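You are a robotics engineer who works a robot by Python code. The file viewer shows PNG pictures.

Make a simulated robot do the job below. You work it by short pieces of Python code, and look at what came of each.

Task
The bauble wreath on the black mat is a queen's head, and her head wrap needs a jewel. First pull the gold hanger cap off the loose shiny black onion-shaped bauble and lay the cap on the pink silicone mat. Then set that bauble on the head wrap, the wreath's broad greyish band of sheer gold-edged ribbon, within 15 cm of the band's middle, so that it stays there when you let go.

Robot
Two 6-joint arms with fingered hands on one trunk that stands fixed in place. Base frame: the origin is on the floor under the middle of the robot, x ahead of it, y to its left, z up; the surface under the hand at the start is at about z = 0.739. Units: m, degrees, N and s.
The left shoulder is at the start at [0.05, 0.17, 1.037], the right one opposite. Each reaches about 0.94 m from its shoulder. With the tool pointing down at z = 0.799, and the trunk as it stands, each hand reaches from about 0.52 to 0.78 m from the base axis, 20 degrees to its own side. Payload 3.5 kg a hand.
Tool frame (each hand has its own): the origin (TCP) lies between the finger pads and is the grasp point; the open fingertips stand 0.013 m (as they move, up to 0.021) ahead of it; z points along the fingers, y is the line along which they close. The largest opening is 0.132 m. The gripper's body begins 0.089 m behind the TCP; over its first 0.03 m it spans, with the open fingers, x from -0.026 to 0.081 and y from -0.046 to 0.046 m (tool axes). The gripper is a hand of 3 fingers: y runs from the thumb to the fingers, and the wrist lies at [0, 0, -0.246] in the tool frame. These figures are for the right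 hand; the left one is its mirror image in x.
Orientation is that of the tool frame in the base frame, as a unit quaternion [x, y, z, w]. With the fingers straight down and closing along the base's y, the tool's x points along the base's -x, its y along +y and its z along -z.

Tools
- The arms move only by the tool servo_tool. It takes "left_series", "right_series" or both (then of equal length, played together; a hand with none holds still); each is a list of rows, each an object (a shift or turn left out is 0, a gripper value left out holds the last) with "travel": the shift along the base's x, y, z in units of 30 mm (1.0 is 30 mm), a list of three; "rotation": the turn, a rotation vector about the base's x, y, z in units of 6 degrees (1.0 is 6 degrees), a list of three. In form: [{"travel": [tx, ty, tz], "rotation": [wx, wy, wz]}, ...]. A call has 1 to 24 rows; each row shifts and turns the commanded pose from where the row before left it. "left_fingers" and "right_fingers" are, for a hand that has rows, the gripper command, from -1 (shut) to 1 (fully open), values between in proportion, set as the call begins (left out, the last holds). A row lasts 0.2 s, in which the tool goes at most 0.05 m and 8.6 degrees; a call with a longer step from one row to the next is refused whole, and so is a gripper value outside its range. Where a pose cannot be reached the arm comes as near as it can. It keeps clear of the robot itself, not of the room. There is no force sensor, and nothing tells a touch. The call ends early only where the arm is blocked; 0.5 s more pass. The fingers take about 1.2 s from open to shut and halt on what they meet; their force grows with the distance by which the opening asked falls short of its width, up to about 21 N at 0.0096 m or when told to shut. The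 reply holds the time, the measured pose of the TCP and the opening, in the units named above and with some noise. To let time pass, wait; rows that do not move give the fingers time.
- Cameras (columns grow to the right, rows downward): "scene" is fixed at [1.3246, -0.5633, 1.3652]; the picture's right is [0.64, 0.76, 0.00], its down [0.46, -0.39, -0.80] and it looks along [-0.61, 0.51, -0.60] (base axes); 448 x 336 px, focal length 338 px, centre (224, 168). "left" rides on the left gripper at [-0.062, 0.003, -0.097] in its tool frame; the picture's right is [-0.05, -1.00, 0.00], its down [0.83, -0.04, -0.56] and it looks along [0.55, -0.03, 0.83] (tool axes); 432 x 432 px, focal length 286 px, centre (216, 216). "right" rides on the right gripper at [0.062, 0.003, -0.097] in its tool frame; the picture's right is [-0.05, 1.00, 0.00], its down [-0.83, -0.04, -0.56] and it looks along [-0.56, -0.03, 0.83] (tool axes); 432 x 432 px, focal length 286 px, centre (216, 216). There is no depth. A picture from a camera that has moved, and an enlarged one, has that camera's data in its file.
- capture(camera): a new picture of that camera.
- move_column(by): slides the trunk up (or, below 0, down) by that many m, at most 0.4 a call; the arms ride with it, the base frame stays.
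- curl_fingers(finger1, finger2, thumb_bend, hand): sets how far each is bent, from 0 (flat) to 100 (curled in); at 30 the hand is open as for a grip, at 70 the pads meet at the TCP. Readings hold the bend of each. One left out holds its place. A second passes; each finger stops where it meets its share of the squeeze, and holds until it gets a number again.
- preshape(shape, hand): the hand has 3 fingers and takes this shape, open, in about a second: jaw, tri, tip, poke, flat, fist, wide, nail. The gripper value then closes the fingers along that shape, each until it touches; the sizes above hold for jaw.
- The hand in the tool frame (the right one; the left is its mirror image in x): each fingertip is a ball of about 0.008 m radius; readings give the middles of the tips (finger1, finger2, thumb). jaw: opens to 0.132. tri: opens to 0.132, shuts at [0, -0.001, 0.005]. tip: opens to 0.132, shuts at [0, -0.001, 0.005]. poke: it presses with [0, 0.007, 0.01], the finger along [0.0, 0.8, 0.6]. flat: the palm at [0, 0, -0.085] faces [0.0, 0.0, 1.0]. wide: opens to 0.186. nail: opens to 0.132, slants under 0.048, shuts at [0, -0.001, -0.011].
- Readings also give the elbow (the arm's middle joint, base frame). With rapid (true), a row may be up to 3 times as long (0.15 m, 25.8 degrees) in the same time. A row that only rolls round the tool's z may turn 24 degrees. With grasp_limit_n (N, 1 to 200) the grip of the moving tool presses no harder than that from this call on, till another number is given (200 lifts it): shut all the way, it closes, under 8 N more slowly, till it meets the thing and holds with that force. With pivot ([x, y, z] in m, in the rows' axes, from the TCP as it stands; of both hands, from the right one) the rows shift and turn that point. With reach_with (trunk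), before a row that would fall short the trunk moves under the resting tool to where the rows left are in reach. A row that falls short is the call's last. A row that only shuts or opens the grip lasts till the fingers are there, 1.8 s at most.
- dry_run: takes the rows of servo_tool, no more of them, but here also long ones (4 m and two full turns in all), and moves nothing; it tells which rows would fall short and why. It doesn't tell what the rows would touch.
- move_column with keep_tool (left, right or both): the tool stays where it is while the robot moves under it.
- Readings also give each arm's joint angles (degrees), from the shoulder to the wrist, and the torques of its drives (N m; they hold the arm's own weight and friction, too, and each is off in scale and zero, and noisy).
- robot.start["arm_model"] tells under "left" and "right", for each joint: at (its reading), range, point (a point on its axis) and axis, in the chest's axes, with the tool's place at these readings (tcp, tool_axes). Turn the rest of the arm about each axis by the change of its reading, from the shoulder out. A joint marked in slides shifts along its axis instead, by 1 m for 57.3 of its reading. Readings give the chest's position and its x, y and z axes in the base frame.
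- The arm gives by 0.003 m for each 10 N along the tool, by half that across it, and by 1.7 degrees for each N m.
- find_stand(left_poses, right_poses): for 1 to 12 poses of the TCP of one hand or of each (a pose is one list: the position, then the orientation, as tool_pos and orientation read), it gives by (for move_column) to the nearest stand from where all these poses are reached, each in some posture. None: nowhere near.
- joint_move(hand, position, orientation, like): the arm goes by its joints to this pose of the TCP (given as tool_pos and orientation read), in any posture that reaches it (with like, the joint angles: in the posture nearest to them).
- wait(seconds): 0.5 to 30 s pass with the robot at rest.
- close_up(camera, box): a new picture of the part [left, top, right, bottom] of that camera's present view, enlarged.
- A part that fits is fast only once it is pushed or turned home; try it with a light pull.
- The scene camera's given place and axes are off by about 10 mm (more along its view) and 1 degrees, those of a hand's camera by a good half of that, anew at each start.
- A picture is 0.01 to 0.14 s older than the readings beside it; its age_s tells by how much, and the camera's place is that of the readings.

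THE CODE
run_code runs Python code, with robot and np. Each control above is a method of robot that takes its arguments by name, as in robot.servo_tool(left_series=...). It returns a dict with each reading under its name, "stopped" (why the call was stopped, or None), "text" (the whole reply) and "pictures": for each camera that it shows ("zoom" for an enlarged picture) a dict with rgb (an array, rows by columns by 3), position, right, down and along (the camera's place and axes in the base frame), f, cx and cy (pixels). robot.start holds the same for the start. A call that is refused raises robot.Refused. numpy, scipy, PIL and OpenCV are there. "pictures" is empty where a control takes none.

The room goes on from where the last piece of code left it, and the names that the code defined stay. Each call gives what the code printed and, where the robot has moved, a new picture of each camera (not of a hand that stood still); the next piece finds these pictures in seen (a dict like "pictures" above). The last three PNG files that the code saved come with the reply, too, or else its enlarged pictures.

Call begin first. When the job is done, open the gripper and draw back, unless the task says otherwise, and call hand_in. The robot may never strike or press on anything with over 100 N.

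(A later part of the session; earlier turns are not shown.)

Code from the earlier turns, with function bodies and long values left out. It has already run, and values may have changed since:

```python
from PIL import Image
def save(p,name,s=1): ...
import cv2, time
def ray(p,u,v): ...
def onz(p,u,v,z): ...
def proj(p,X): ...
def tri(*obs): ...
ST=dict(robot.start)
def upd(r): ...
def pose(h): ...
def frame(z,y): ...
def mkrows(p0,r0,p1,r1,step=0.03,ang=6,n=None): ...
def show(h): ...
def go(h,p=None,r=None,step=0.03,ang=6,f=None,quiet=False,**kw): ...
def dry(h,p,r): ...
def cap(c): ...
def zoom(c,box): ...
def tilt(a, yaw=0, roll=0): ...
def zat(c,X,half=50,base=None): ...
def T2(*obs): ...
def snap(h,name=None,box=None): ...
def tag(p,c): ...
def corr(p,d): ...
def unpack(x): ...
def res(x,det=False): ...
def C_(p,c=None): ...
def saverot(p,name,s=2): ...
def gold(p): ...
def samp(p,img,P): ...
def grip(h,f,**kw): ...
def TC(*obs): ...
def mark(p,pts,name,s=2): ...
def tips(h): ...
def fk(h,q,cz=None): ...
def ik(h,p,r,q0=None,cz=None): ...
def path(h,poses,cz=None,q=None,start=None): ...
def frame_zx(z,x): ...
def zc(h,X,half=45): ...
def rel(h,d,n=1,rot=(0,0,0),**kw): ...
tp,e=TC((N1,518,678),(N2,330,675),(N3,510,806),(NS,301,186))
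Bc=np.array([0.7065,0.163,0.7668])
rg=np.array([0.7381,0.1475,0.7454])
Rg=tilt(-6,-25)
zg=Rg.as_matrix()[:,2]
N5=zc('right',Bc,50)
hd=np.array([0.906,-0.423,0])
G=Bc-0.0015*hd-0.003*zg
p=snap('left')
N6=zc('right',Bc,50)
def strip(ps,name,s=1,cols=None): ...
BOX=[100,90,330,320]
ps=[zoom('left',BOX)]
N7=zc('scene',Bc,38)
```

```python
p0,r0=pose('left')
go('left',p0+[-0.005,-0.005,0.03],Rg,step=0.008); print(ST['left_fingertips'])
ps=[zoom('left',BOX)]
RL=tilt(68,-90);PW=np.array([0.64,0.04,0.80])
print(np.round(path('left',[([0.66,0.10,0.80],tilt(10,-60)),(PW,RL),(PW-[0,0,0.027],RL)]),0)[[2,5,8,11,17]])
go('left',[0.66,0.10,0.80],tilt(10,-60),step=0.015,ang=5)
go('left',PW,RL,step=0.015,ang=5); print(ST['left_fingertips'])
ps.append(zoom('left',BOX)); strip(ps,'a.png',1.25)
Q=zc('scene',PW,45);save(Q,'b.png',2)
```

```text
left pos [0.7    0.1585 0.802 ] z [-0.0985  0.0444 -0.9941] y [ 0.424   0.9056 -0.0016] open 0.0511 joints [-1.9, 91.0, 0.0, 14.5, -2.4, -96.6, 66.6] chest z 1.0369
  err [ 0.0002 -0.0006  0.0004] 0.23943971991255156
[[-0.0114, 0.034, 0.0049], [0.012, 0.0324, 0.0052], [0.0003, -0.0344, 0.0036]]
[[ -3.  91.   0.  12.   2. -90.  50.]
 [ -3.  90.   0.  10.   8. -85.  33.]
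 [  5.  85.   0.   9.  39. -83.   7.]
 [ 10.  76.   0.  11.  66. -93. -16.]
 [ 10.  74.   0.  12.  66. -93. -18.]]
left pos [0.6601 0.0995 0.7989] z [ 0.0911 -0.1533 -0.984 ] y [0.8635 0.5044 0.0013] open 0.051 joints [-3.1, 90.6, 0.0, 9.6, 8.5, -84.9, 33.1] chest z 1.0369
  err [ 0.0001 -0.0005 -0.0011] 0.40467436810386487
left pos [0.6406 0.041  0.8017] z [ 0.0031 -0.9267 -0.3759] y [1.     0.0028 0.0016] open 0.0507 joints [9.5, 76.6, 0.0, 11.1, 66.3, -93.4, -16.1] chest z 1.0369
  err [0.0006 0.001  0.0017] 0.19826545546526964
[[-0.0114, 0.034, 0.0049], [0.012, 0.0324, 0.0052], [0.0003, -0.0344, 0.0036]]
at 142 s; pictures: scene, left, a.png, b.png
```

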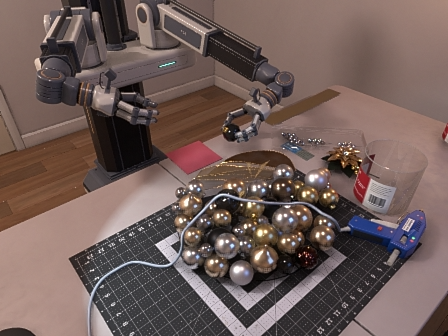

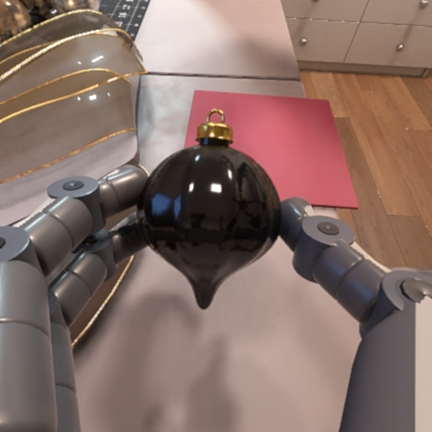

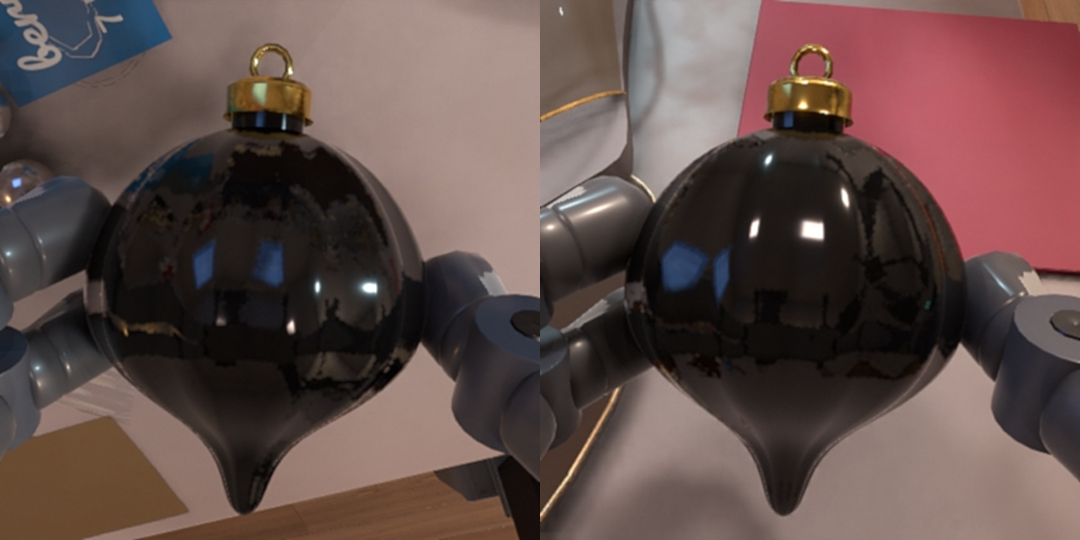

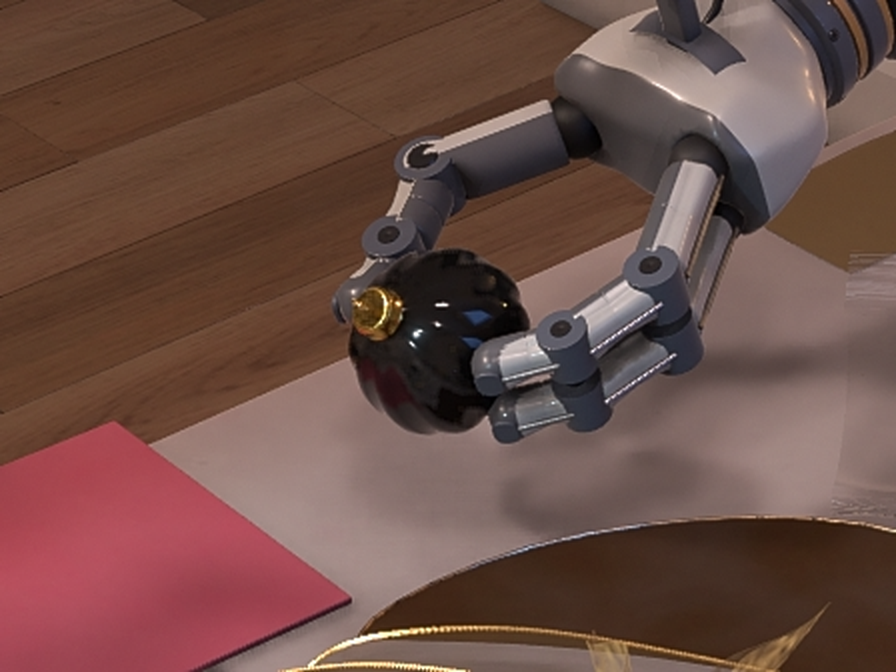

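```python
go('left',[0.64,0.04,0.7825],RL,step=0.008)
go('left',[0.64,0.04,0.7730],RL,step=0.004)
pl,rl=pose('left')
al=np.array([-np.sin(np.radians(66.5)),-0.02,np.cos(np.radians(66.5))]);al/=np.linalg.norm(al)
a=RL.apply(al);cen=pl+RL.apply([0.0005,0.001,0.0035]);top=cen+0.0365*a
Rr=frame_zx(-a,[0,0,1]);print(a,cen,top)
print(np.round(path('right',[(top+a*0.12,Rr),(top+a*0.0,Rr)]),0)[[2,5,11]])
go('right',top+a*0.12,Rr,step=0.02)
go('right',top+a*0.05,Rr,step=0.015)
K1=zc('right',top,70);mark(C_(K1),[top,cen],'a.png')
KL=tag(zoom('left',[108,0,324,216]),'left');mark(C_(KL),[top,cen]+tips('right'),'b.png')
KS=zc('scene',top,38);mark(C_(KS),[top,cen]+tips('right'),'c.png')
```

```text
left pos [0.639  0.0391 0.782 ] z [-0.0066 -0.9285 -0.3712] y [ 1.     -0.0051 -0.0051] open 0.0507 joints [9.5, 74.8, 0.0, 11.4, 66.3, -93.2, -17.5] chest z 1.0369
  err [-0.001  -0.0009 -0.0005] 0.4642041969853113
left pos [0.6396 0.0396 0.7734] z [ 0.002  -0.9262 -0.377 ] y [1.     0.002  0.0004] open 0.0507 joints [9.5, 74.1, 0.0, 11.5, 66.1, -92.3, -18.3] chest z 1.0369
  err [-0.0004 -0.0004  0.0004] 0.1870004864889084
[-0.02   -0.7131  0.7008] [0.6406 0.0365 0.7716] [0.6399 0.0105 0.7972]
[[ 18.  90.   0.   6.  58. -91.  -2.]
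 [  8.  92.   0.  10.  45. -96.  -3.]
 [ -1.  83.   0.  10.  46. -84.  -3.]]
right pos [ 0.6375 -0.0749  0.8822] z [ 0.0197  0.71   -0.7039] y [ 0.9996 -0.0265  0.0012] open 0.0459 joints [7.9, 91.9, 0.0, 9.6, 45.3, -95.7, -3.2] chest z 1.0369
  err [0.     0.0002 0.0009] 0.27446990685759054
right pos [ 0.6372 -0.0263  0.831 ] z [ 0.0192  0.7123 -0.7016] y [ 0.9997 -0.0252  0.0017] open 0.0459 joints [3.0, 86.8, 0.0, 9.3, 45.4, -88.6, -3.4] chest z 1.0369
  err [-0.0017 -0.0012 -0.0012] 0.1997207769293833
at 148 s; pictures: scene, right, left, a.png, b.png, c.png
```

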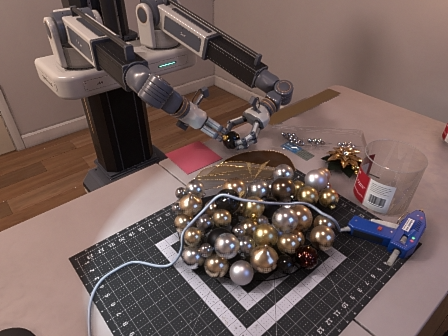

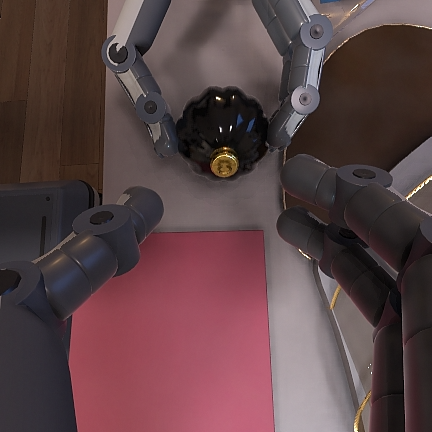

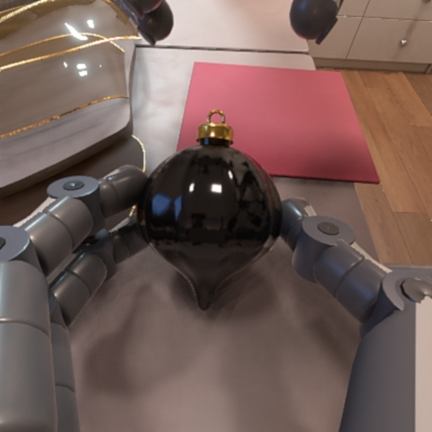

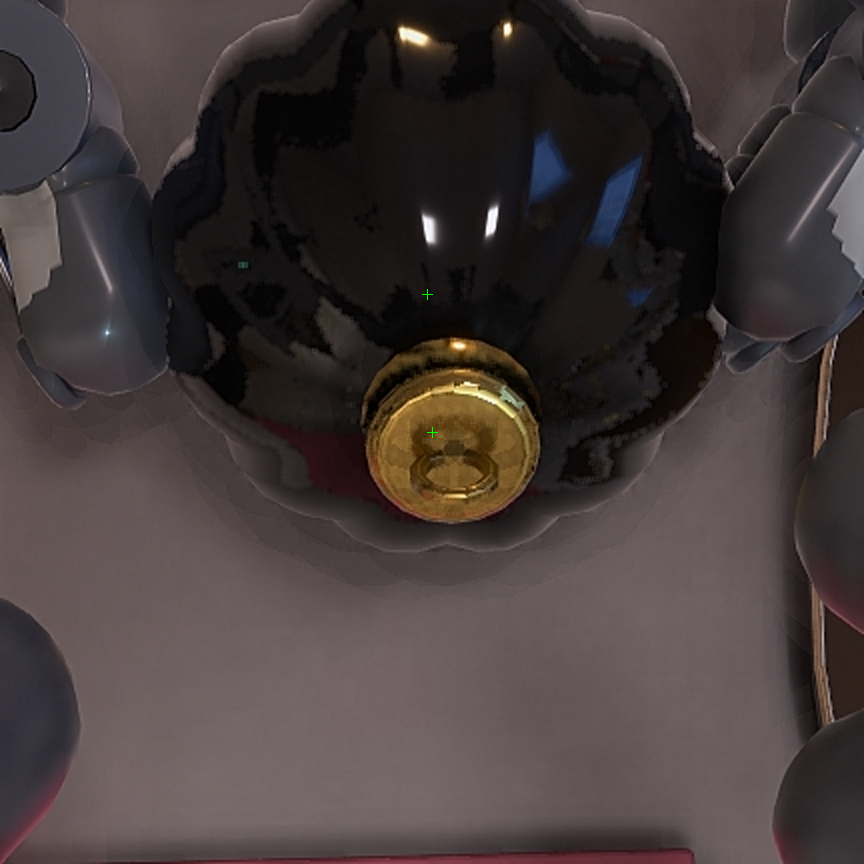

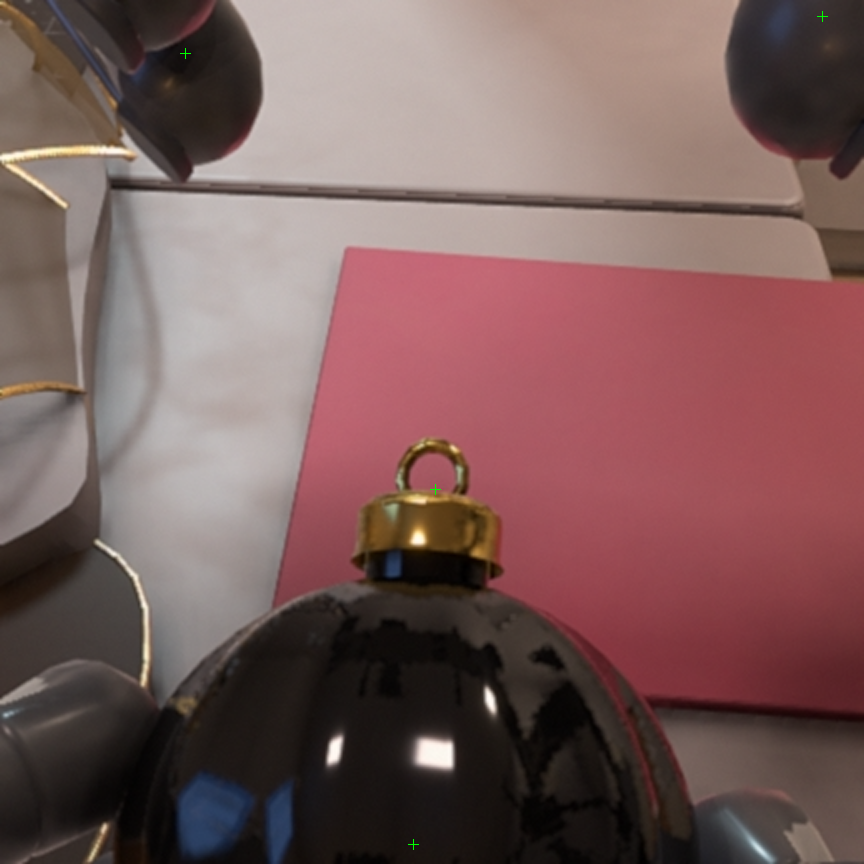

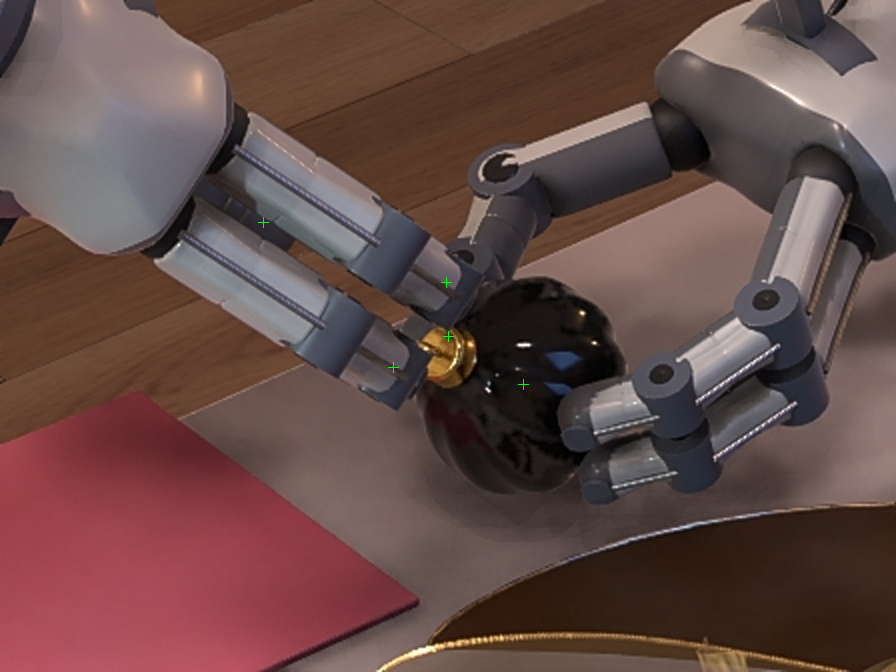

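```python
top,e=TC((K1,453,452),(KL,430,503));print(top,e)
o,d=ray(C_(K1),453/2,452/2); topR=o+d*((top-o)@d)
grip('right',-0.6)
goal=topR-Rr.apply([0.0,0.0023,0.003])
go('right',goal+a*0.014,Rr,step=0.008)
LB=[126,30,306,210]
def look(n=''):
    KL=tag(zoom('left',LB),'left');KR=tag(zoom('right',[126,110,326,310]),'right')
    save(KL,'a.png',2);save(KR,'b.png',2);return KL,KR
KL,KR=look()
```

```text
[0.641  0.0096 0.7947] [0.0006621334067877246, 0.0006621334067878586]
right -0.6 open 0.0278 bend [62.0, 62.0, 62.0] tips [[0.0119, 0.0215, 0.0058], [-0.0118, 0.0215, 0.0053], [-0.0002, -0.0217, 0.0034]]
right pos [ 0.64   -0.0017  0.8072] z [ 0.0203  0.7166 -0.6971] y [ 0.9996 -0.0279  0.0005] open 0.027 joints [0.8, 84.5, 0.0, 9.5, 46.0, -85.4, -3.4] chest z 1.0369
  err [0.001  0.0008 0.0005] 0.29184128227017625
at 150 s; pictures: scene, right, a.png, b.png
```

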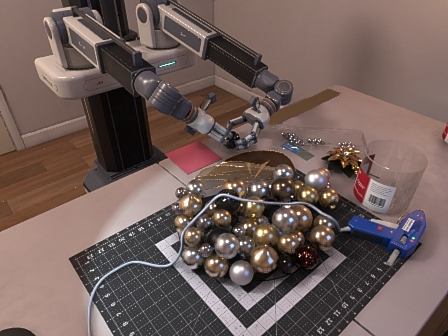

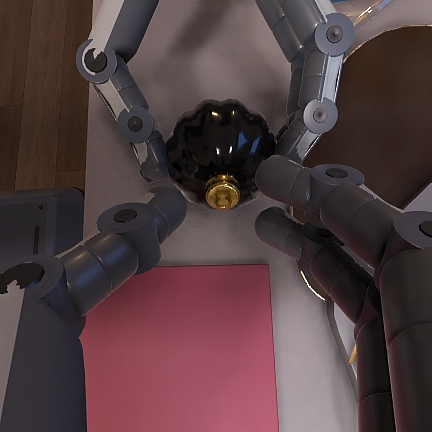

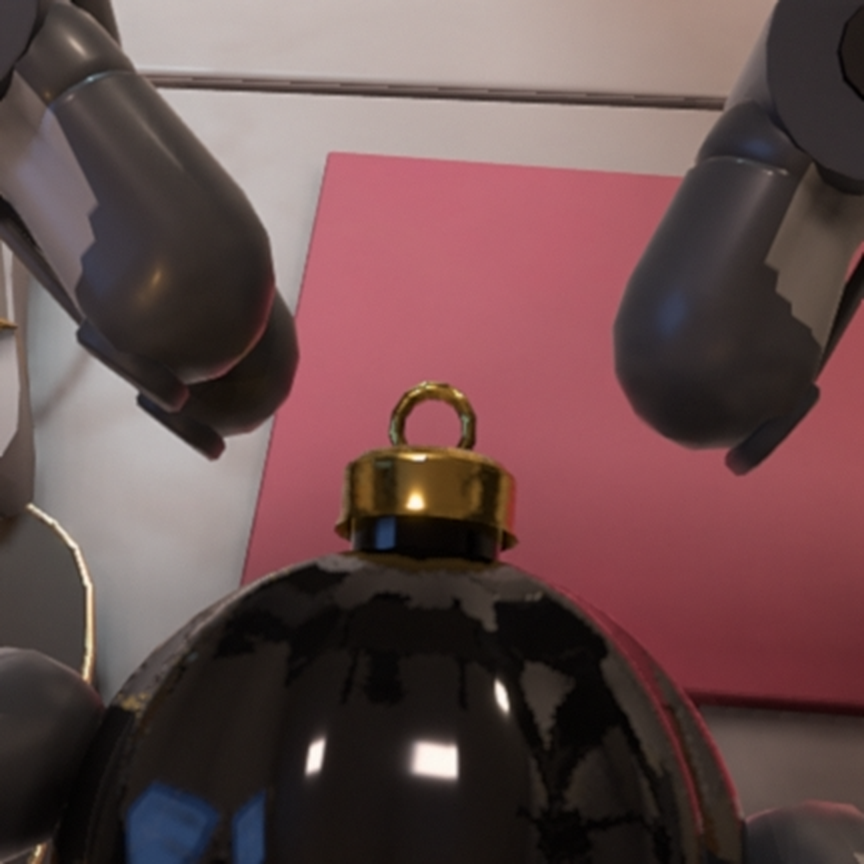

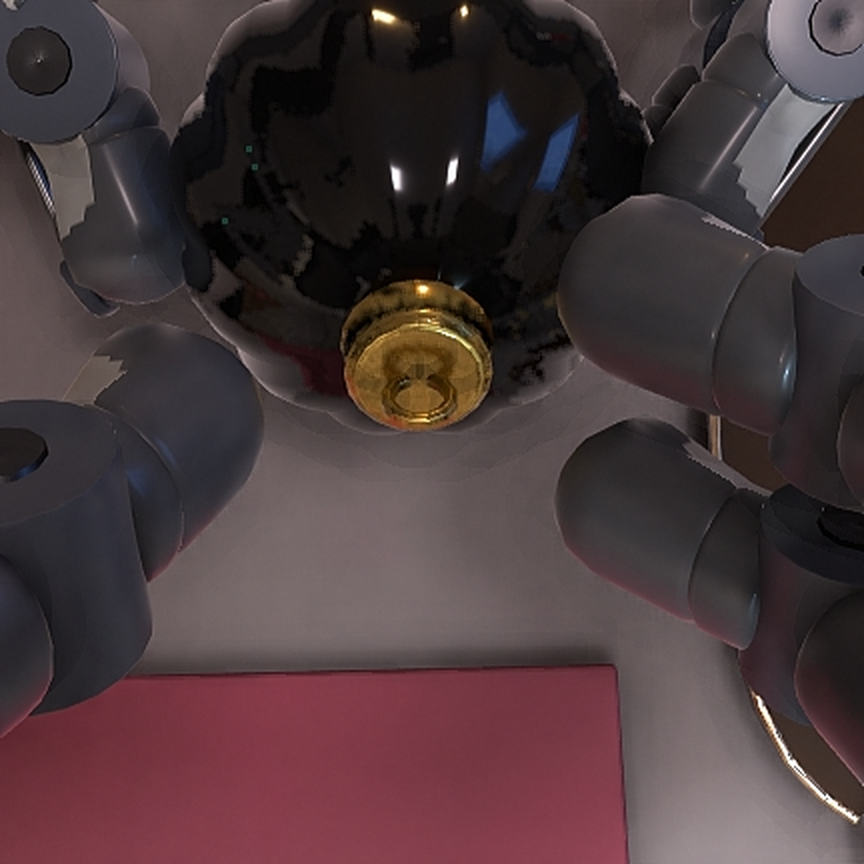

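```python
def relm(KL,KR,pts):
    out={}
    for n,(l,r) in pts.items():
        X,e=TC((KL,*l),(KR,*r)); out[n]=X
    for n in out: print(n,np.round(1000*Rr.inv().apply(out[n]-out['top']),1))
    return out
o=relm(KL,KR,{'top':((431,462),(419,372)),'f1':((170,278),(648,283)),'f2':((213,349),(631,494)),'th':((714,348),(179,406)),'ring':((433,388),(419,418))})
pr,rr=pose('right');print([np.round(1000*rr.inv().apply(o[k]-pr),1) for k in ('f1','f2','th')])
```

```text
top [0. 0. 0.]
f1 [ 13.8  20.5 -10.2]
f2 [ -9.2  20.7 -10.1]
th [  3.  -22.9 -10.1]
ring [-1.6  0.  -6.4]
[array([12.8, 20.8,  6.8]), array([-10.1,  21. ,   6.9]), array([  2.1, -22.6,   6.9])]
at 150 s; pictures: none, as the robot has not moved
```

```python
rel('right',Rr.apply([-0.0024,-0.0017,0.005]),n=2)
rel('right',Rr.apply([0,0,0.0045]),n=2);show('right')
KL,KR=look()
```

```text
right pos [0.6379 0.0039 0.799 ] z [ 0.0209  0.7162 -0.6975] y [ 0.9996 -0.0291 -0.    ] open 0.027 joints [0.3, 83.6, 0.0, 9.5, 46.0, -84.4, -3.7] chest z 1.0369
at 152 s; pictures: scene, right, a.png, b.png
```

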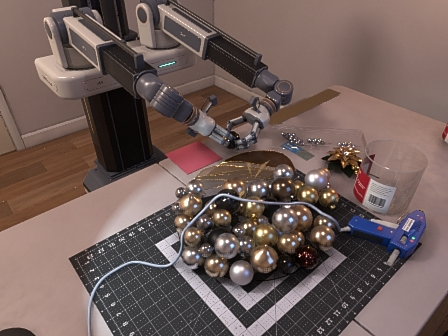

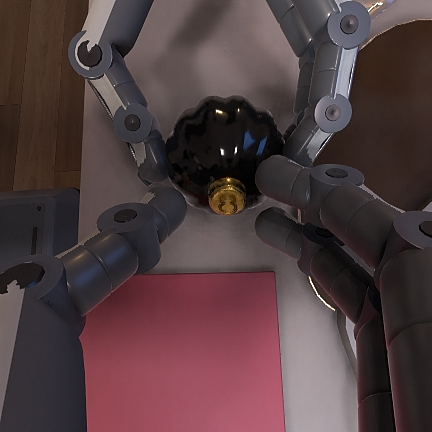

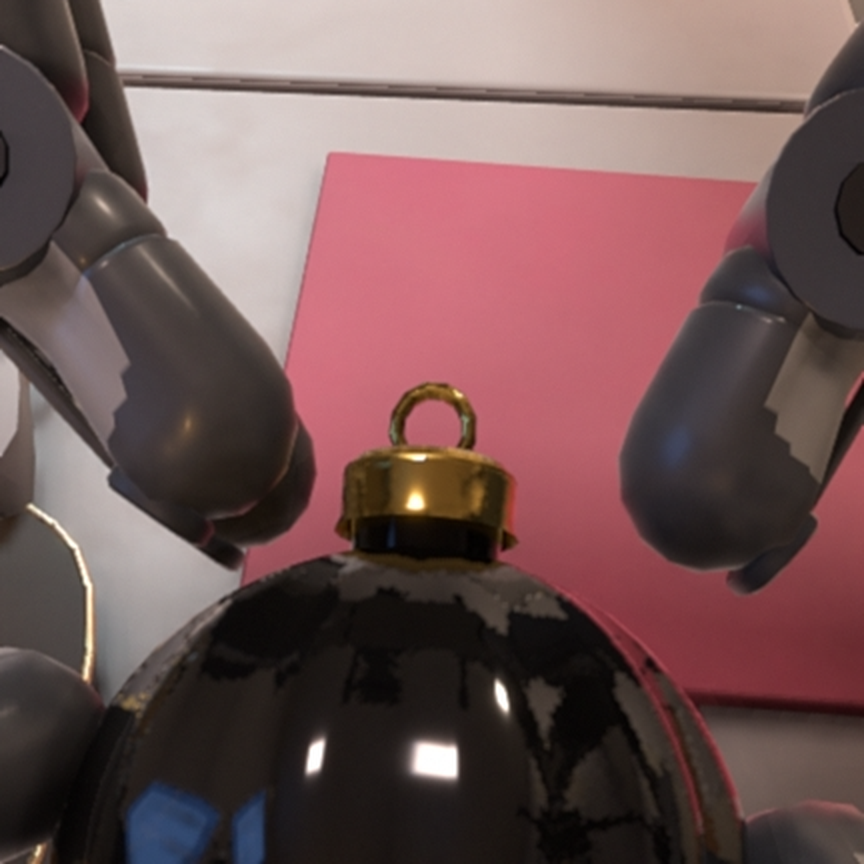

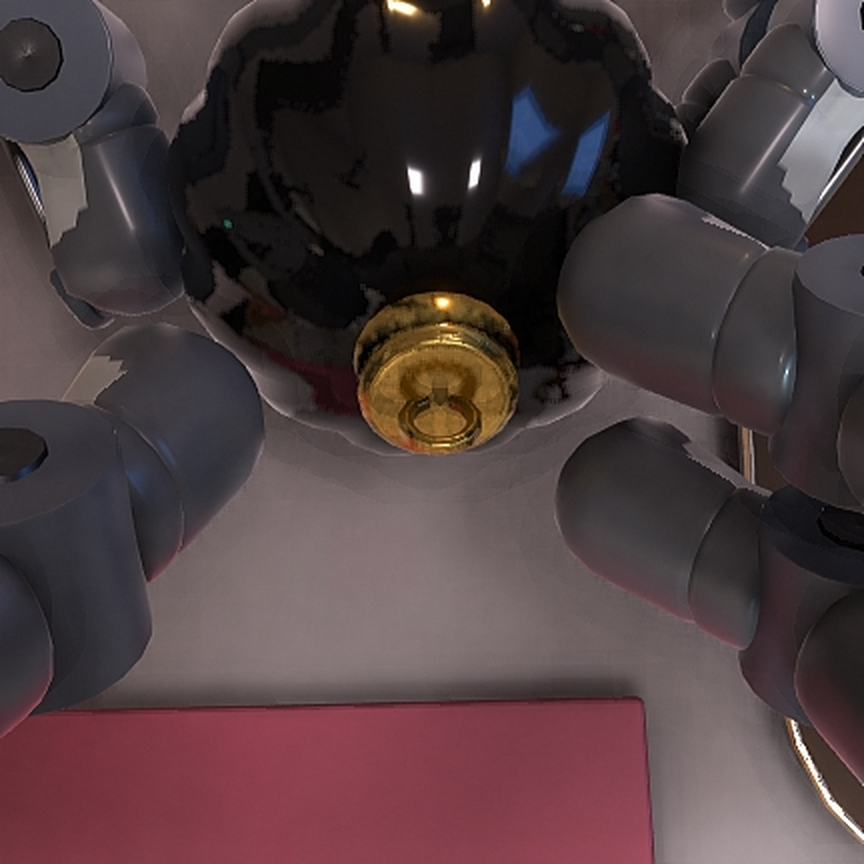

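```python
o=relm(KL,KR,{'top':((431,462),(439,395)),'f1':((192,414),(648,283)),'f2':((230,461),(631,494)),'th':((720,472),(179,406))})
grip('right',-0.75,grasp_limit_n=10)
print(ST['left_fingertips'],ST['left_opening'])
KL,KR=look()
```

```text
top [0. 0. 0.]
f1 [11.2 18.8 -0.9]
f2 [-11.9  19.   -0.6]
th [  0.3 -24.9  -0.6]
right -0.75 open 0.018 bend [65.0, 65.0, 65.0] tips [[0.012, 0.0185, 0.0047], [-0.0121, 0.016, 0.0048], [0.0001, -0.0182, 0.0042]]
[[-0.0114, 0.034, 0.0049], [0.012, 0.0324, 0.0052], [0.0003, -0.0344, 0.0036]] 0.0511
at 153 s; pictures: scene, right, a.png, b.png
```

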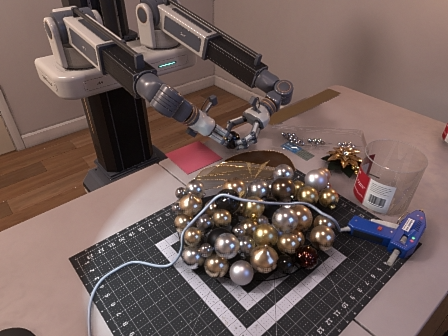

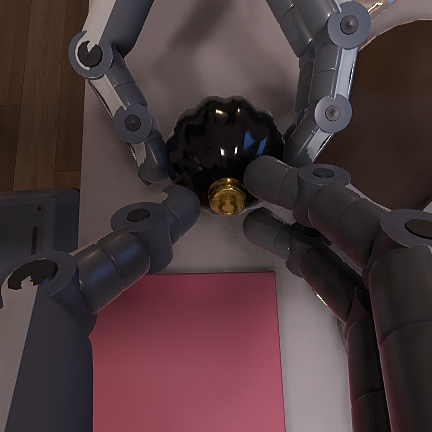

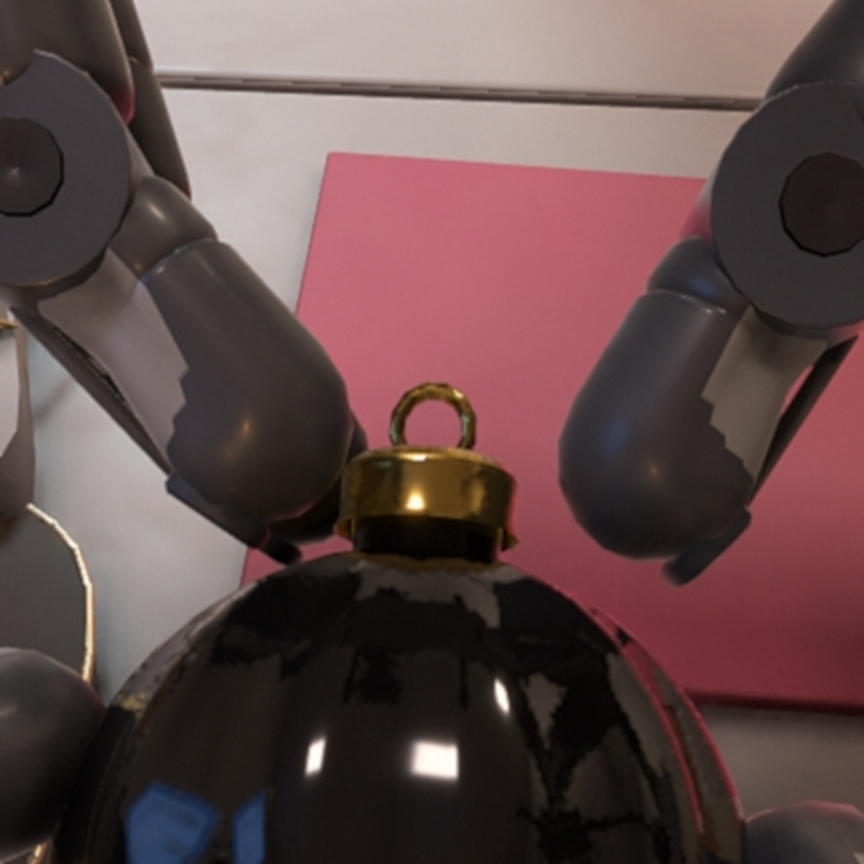

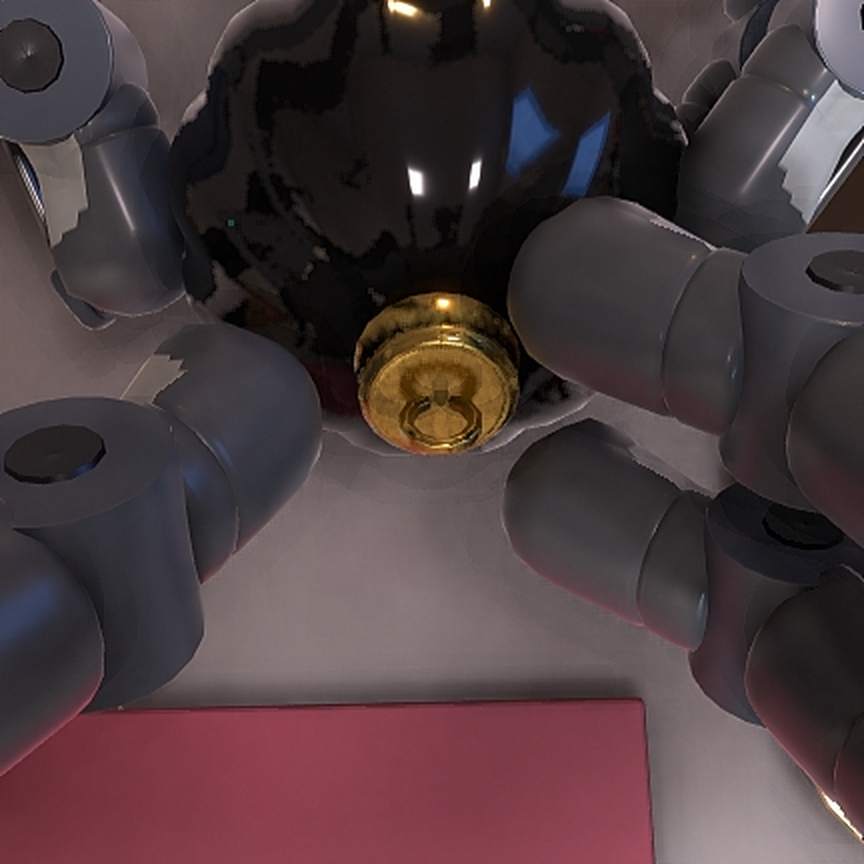

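```python
def shift(p0,p1,box):
    # shift of a patch between two equal zooms, px
    a_=cv2.cvtColor(np.asarray(p0['rgb']).astype(np.uint8),cv2.COLOR_RGB2GRAY);b_=cv2.cvtColor(np.asarray(p1['rgb']).astype(np.uint8),cv2.COLOR_RGB2GRAY)
    t=a_[box[1]:box[3],box[0]:box[2]];m=cv2.matchTemplate(b_,t,cv2.TM_CCOEFF_NORMED);_,s,_,l=cv2.minMaxLoc(m)
    return l[0]-box[0],l[1]-box[1],round(s,2)
ref=KL;ringbox=(192,186,242,235)
rel('right',Rr.apply([0,0,0.0018]))
ps=[zoom('left',LB)];print(shift(ref,ps[-1],ringbox))
for f in (-0.81,-0.87):
    grip('right',f); ps.append(zoom('left',LB)); s=shift(ref,ps[-1],ringbox);print(s)
    if abs(s[1])>5 or abs(s[0])>8: break
strip(ps,'c.png',1.2)
KL,KR=look()
```

```text
(0, 0, 1.0)
right -0.81 open 0.0134 bend [66.0, 67.0, 66.0] tips [[0.0117, 0.0134, 0.0047], [-0.0123, 0.0129, 0.0052], [-0.0005, -0.0128, 0.0031]]
(0, 0, 0.93)
right -0.87 open 0.0094 bend [68.0, 68.0, 67.0] tips [[0.0114, 0.012, 0.0033], [-0.0127, 0.0106, 0.005], [-0.0007, -0.0121, 0.0034]]
(1, 1, 0.54)
at 155 s; pictures: scene, right, c.png, a.png, b.png
```

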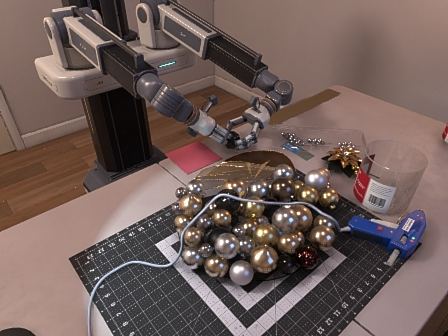

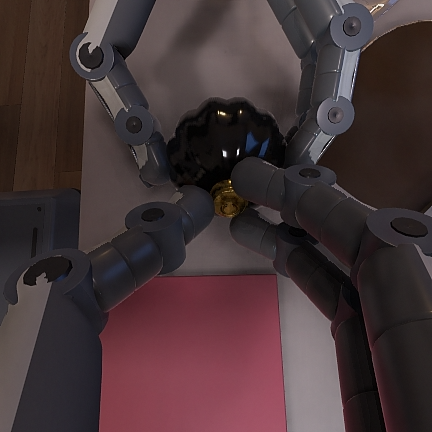

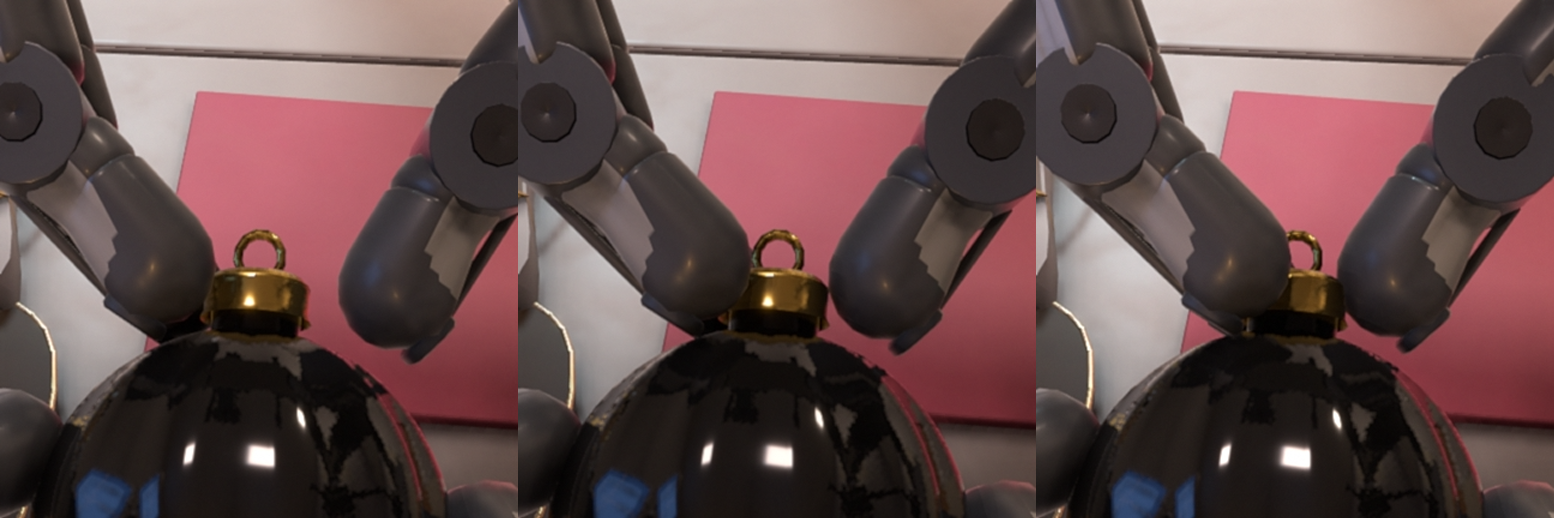

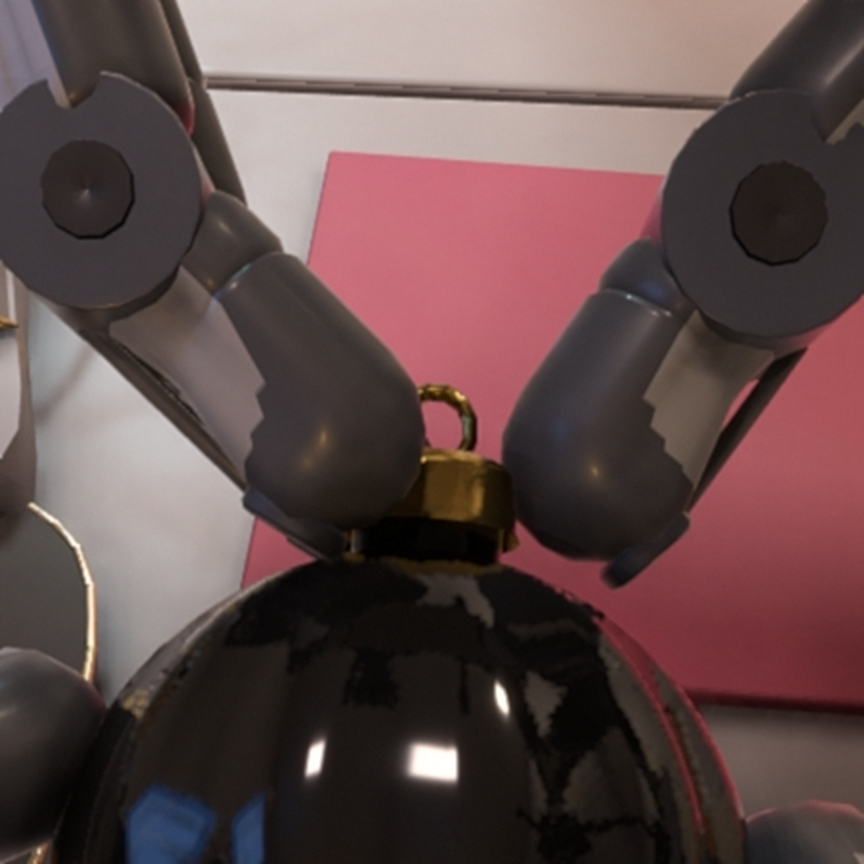

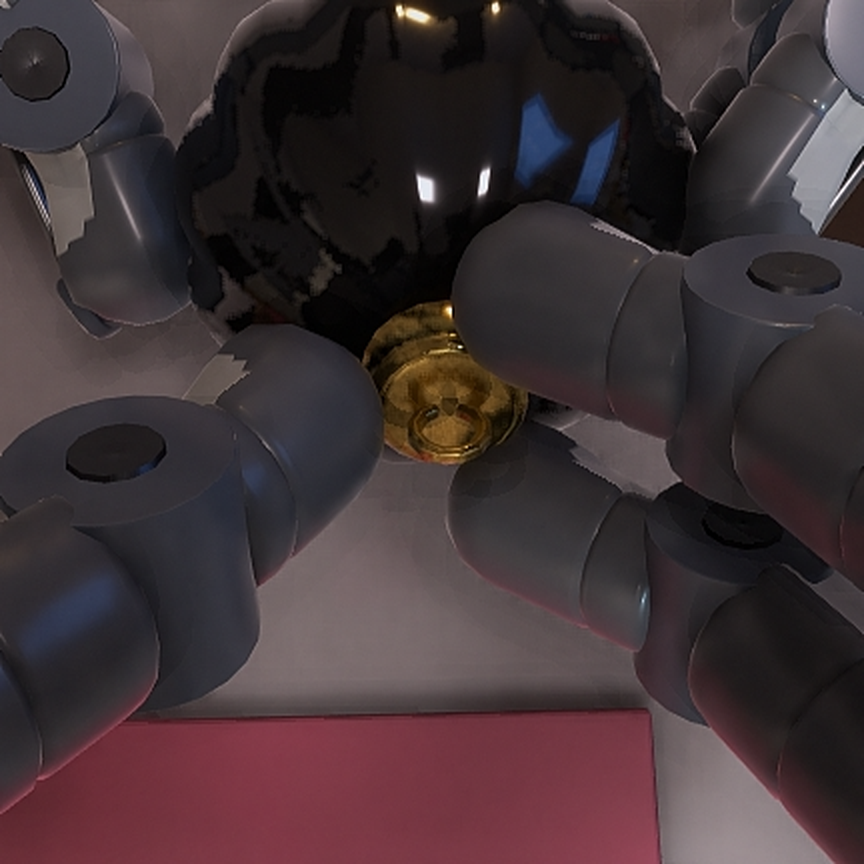

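```python
bodybox=(140,340,300,420)
grip('right',-0.80)
rel('right',Rr.apply([0,0,0.0013]));show('right')
ps=[zoom('left',LB)];print(shift(ref,ps[-1],bodybox))
grip('right',-0.87); ps.append(zoom('left',LB)); print(shift(ref,ps[-1],bodybox))
strip(ps,'c.png',1.5)
KL,KR=look()
```

```text
right -0.8 open 0.0144 bend [65.0, 66.0, 65.0] tips [[0.0122, 0.0159, 0.0052], [-0.0118, 0.0156, 0.0054], [0.0001, -0.0156, 0.0036]]
right pos [0.6382 0.0047 0.7975] z [ 0.0209  0.7162 -0.6975] y [ 0.9996 -0.0291 -0.    ] open 0.0144 joints [0.1, 83.4, 0.0, 9.5, 46.1, -84.2, -3.7] chest z 1.0369
(0, 1, 0.99)
right -0.87 open 0.0132 bend [66.0, 69.0, 66.0] tips [[0.0122, 0.016, 0.0049], [-0.0113, 0.0099, 0.0036], [0.0003, -0.0133, 0.0031]]
(1, 2, 0.99)
at 157 s; pictures: scene, right, c.png, a.png, b.png
```

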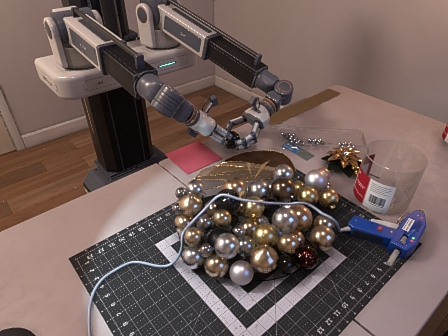

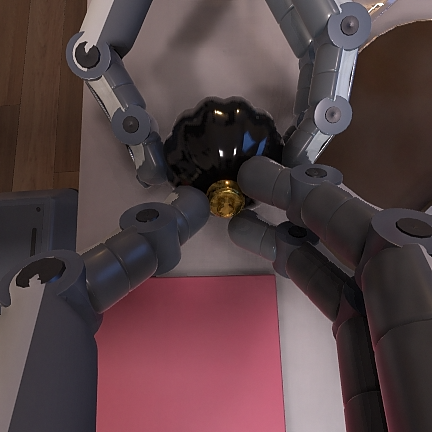

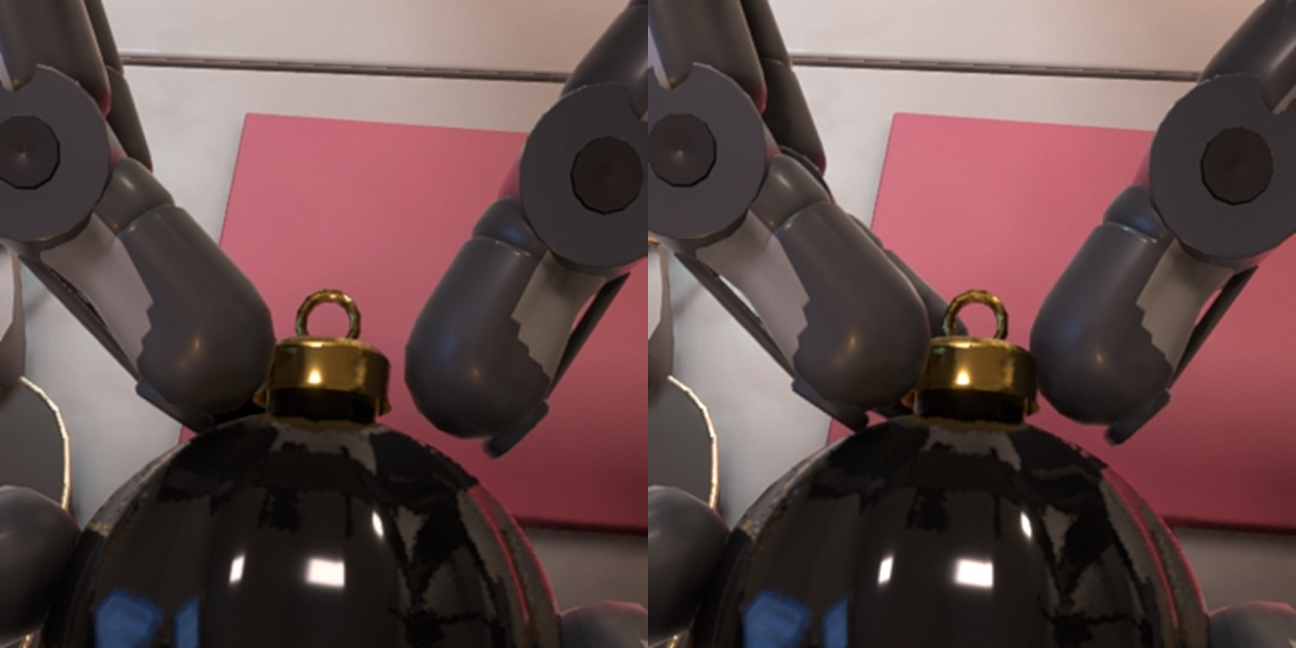

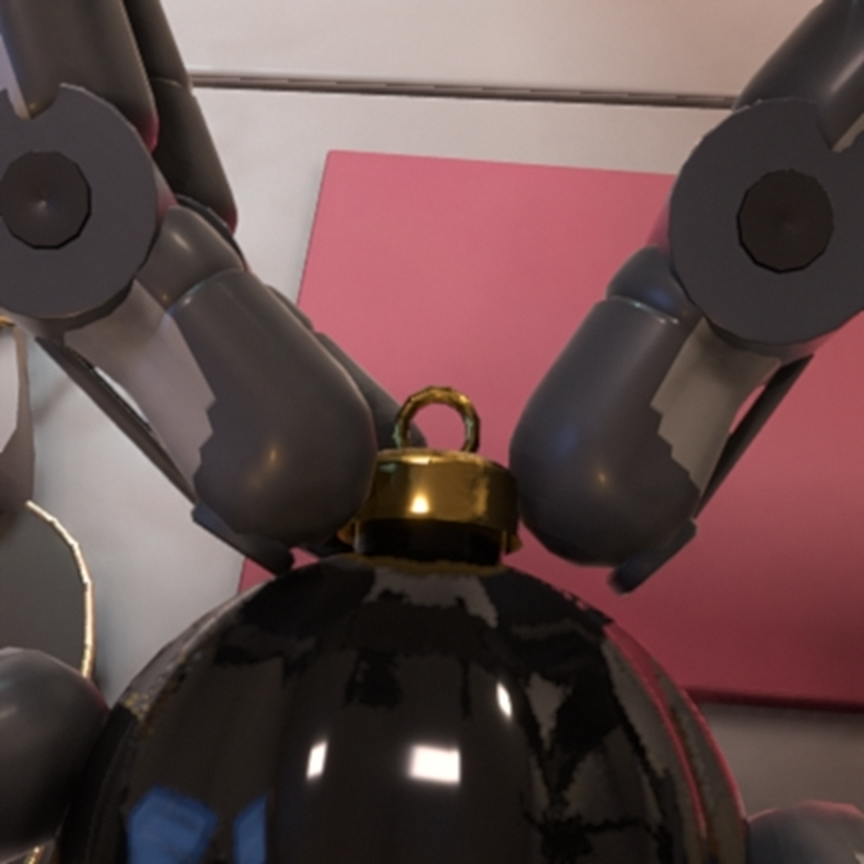

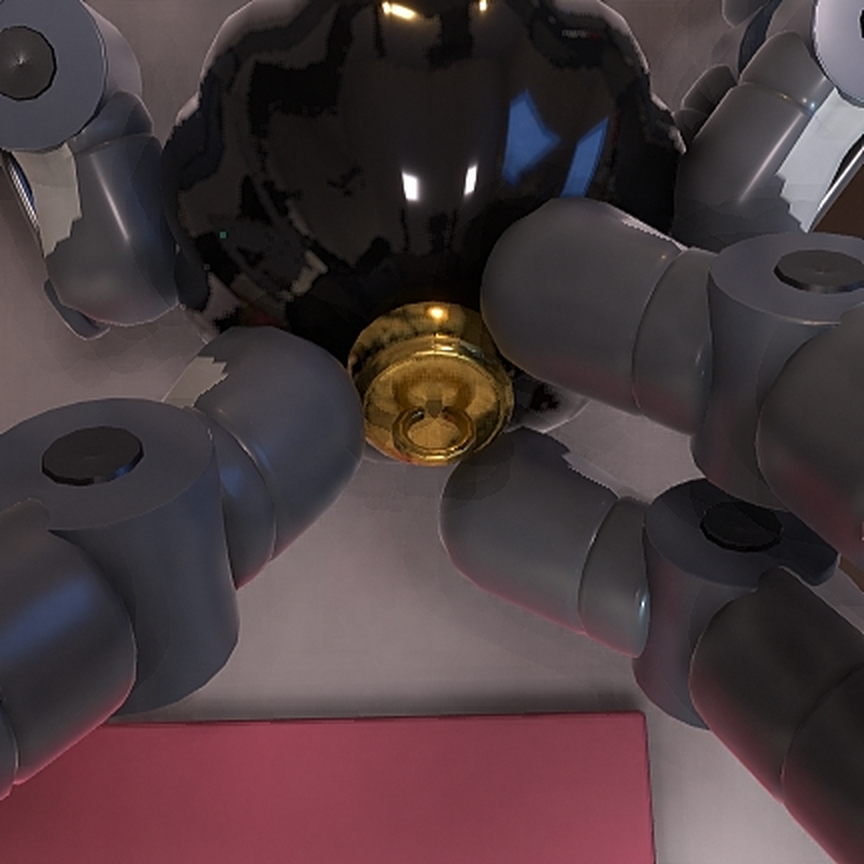

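```python
grip('right',-0.74)
rel('right',Rr.apply([0,-0.0015,-0.0006]),n=2,rot=Rr.apply([-5,0,0]),pivot=list(map(float,Rr.apply([0,0.002,0.005]))));show('right')
ps=[zoom('left',LB)];print(shift(ref,ps[-1],bodybox))
grip('right',-0.81); ps.append(zoom('left',LB)); print(shift(ref,ps[-1],bodybox))
strip(ps,'c.png',1.5)
KL,KR=look()
```

```text
right -0.74 open 0.0165 bend [65.0, 65.0, 65.0] tips [[0.0112, 0.0168, 0.0048], [-0.0121, 0.0161, 0.0048], [0.0, -0.0172, 0.0042]]
right pos [0.6348 0.0055 0.7976] z [ 0.1026  0.7107 -0.696 ] y [ 0.9946 -0.086   0.0588] open 0.0173 joints [-0.1, 83.1, 0.0, 8.2, 46.3, -79.2, -3.9] chest z 1.0369
(0, 1, 0.98)
right -0.81 open 0.0135 bend [66.0, 66.0, 66.0] tips [[0.0115, 0.0138, 0.0045], [-0.0127, 0.0148, 0.0042], [0.0005, -0.0141, 0.0021]]
(0, 2, 0.98)
at 160 s; pictures: scene, right, c.png, a.png, b.png
```

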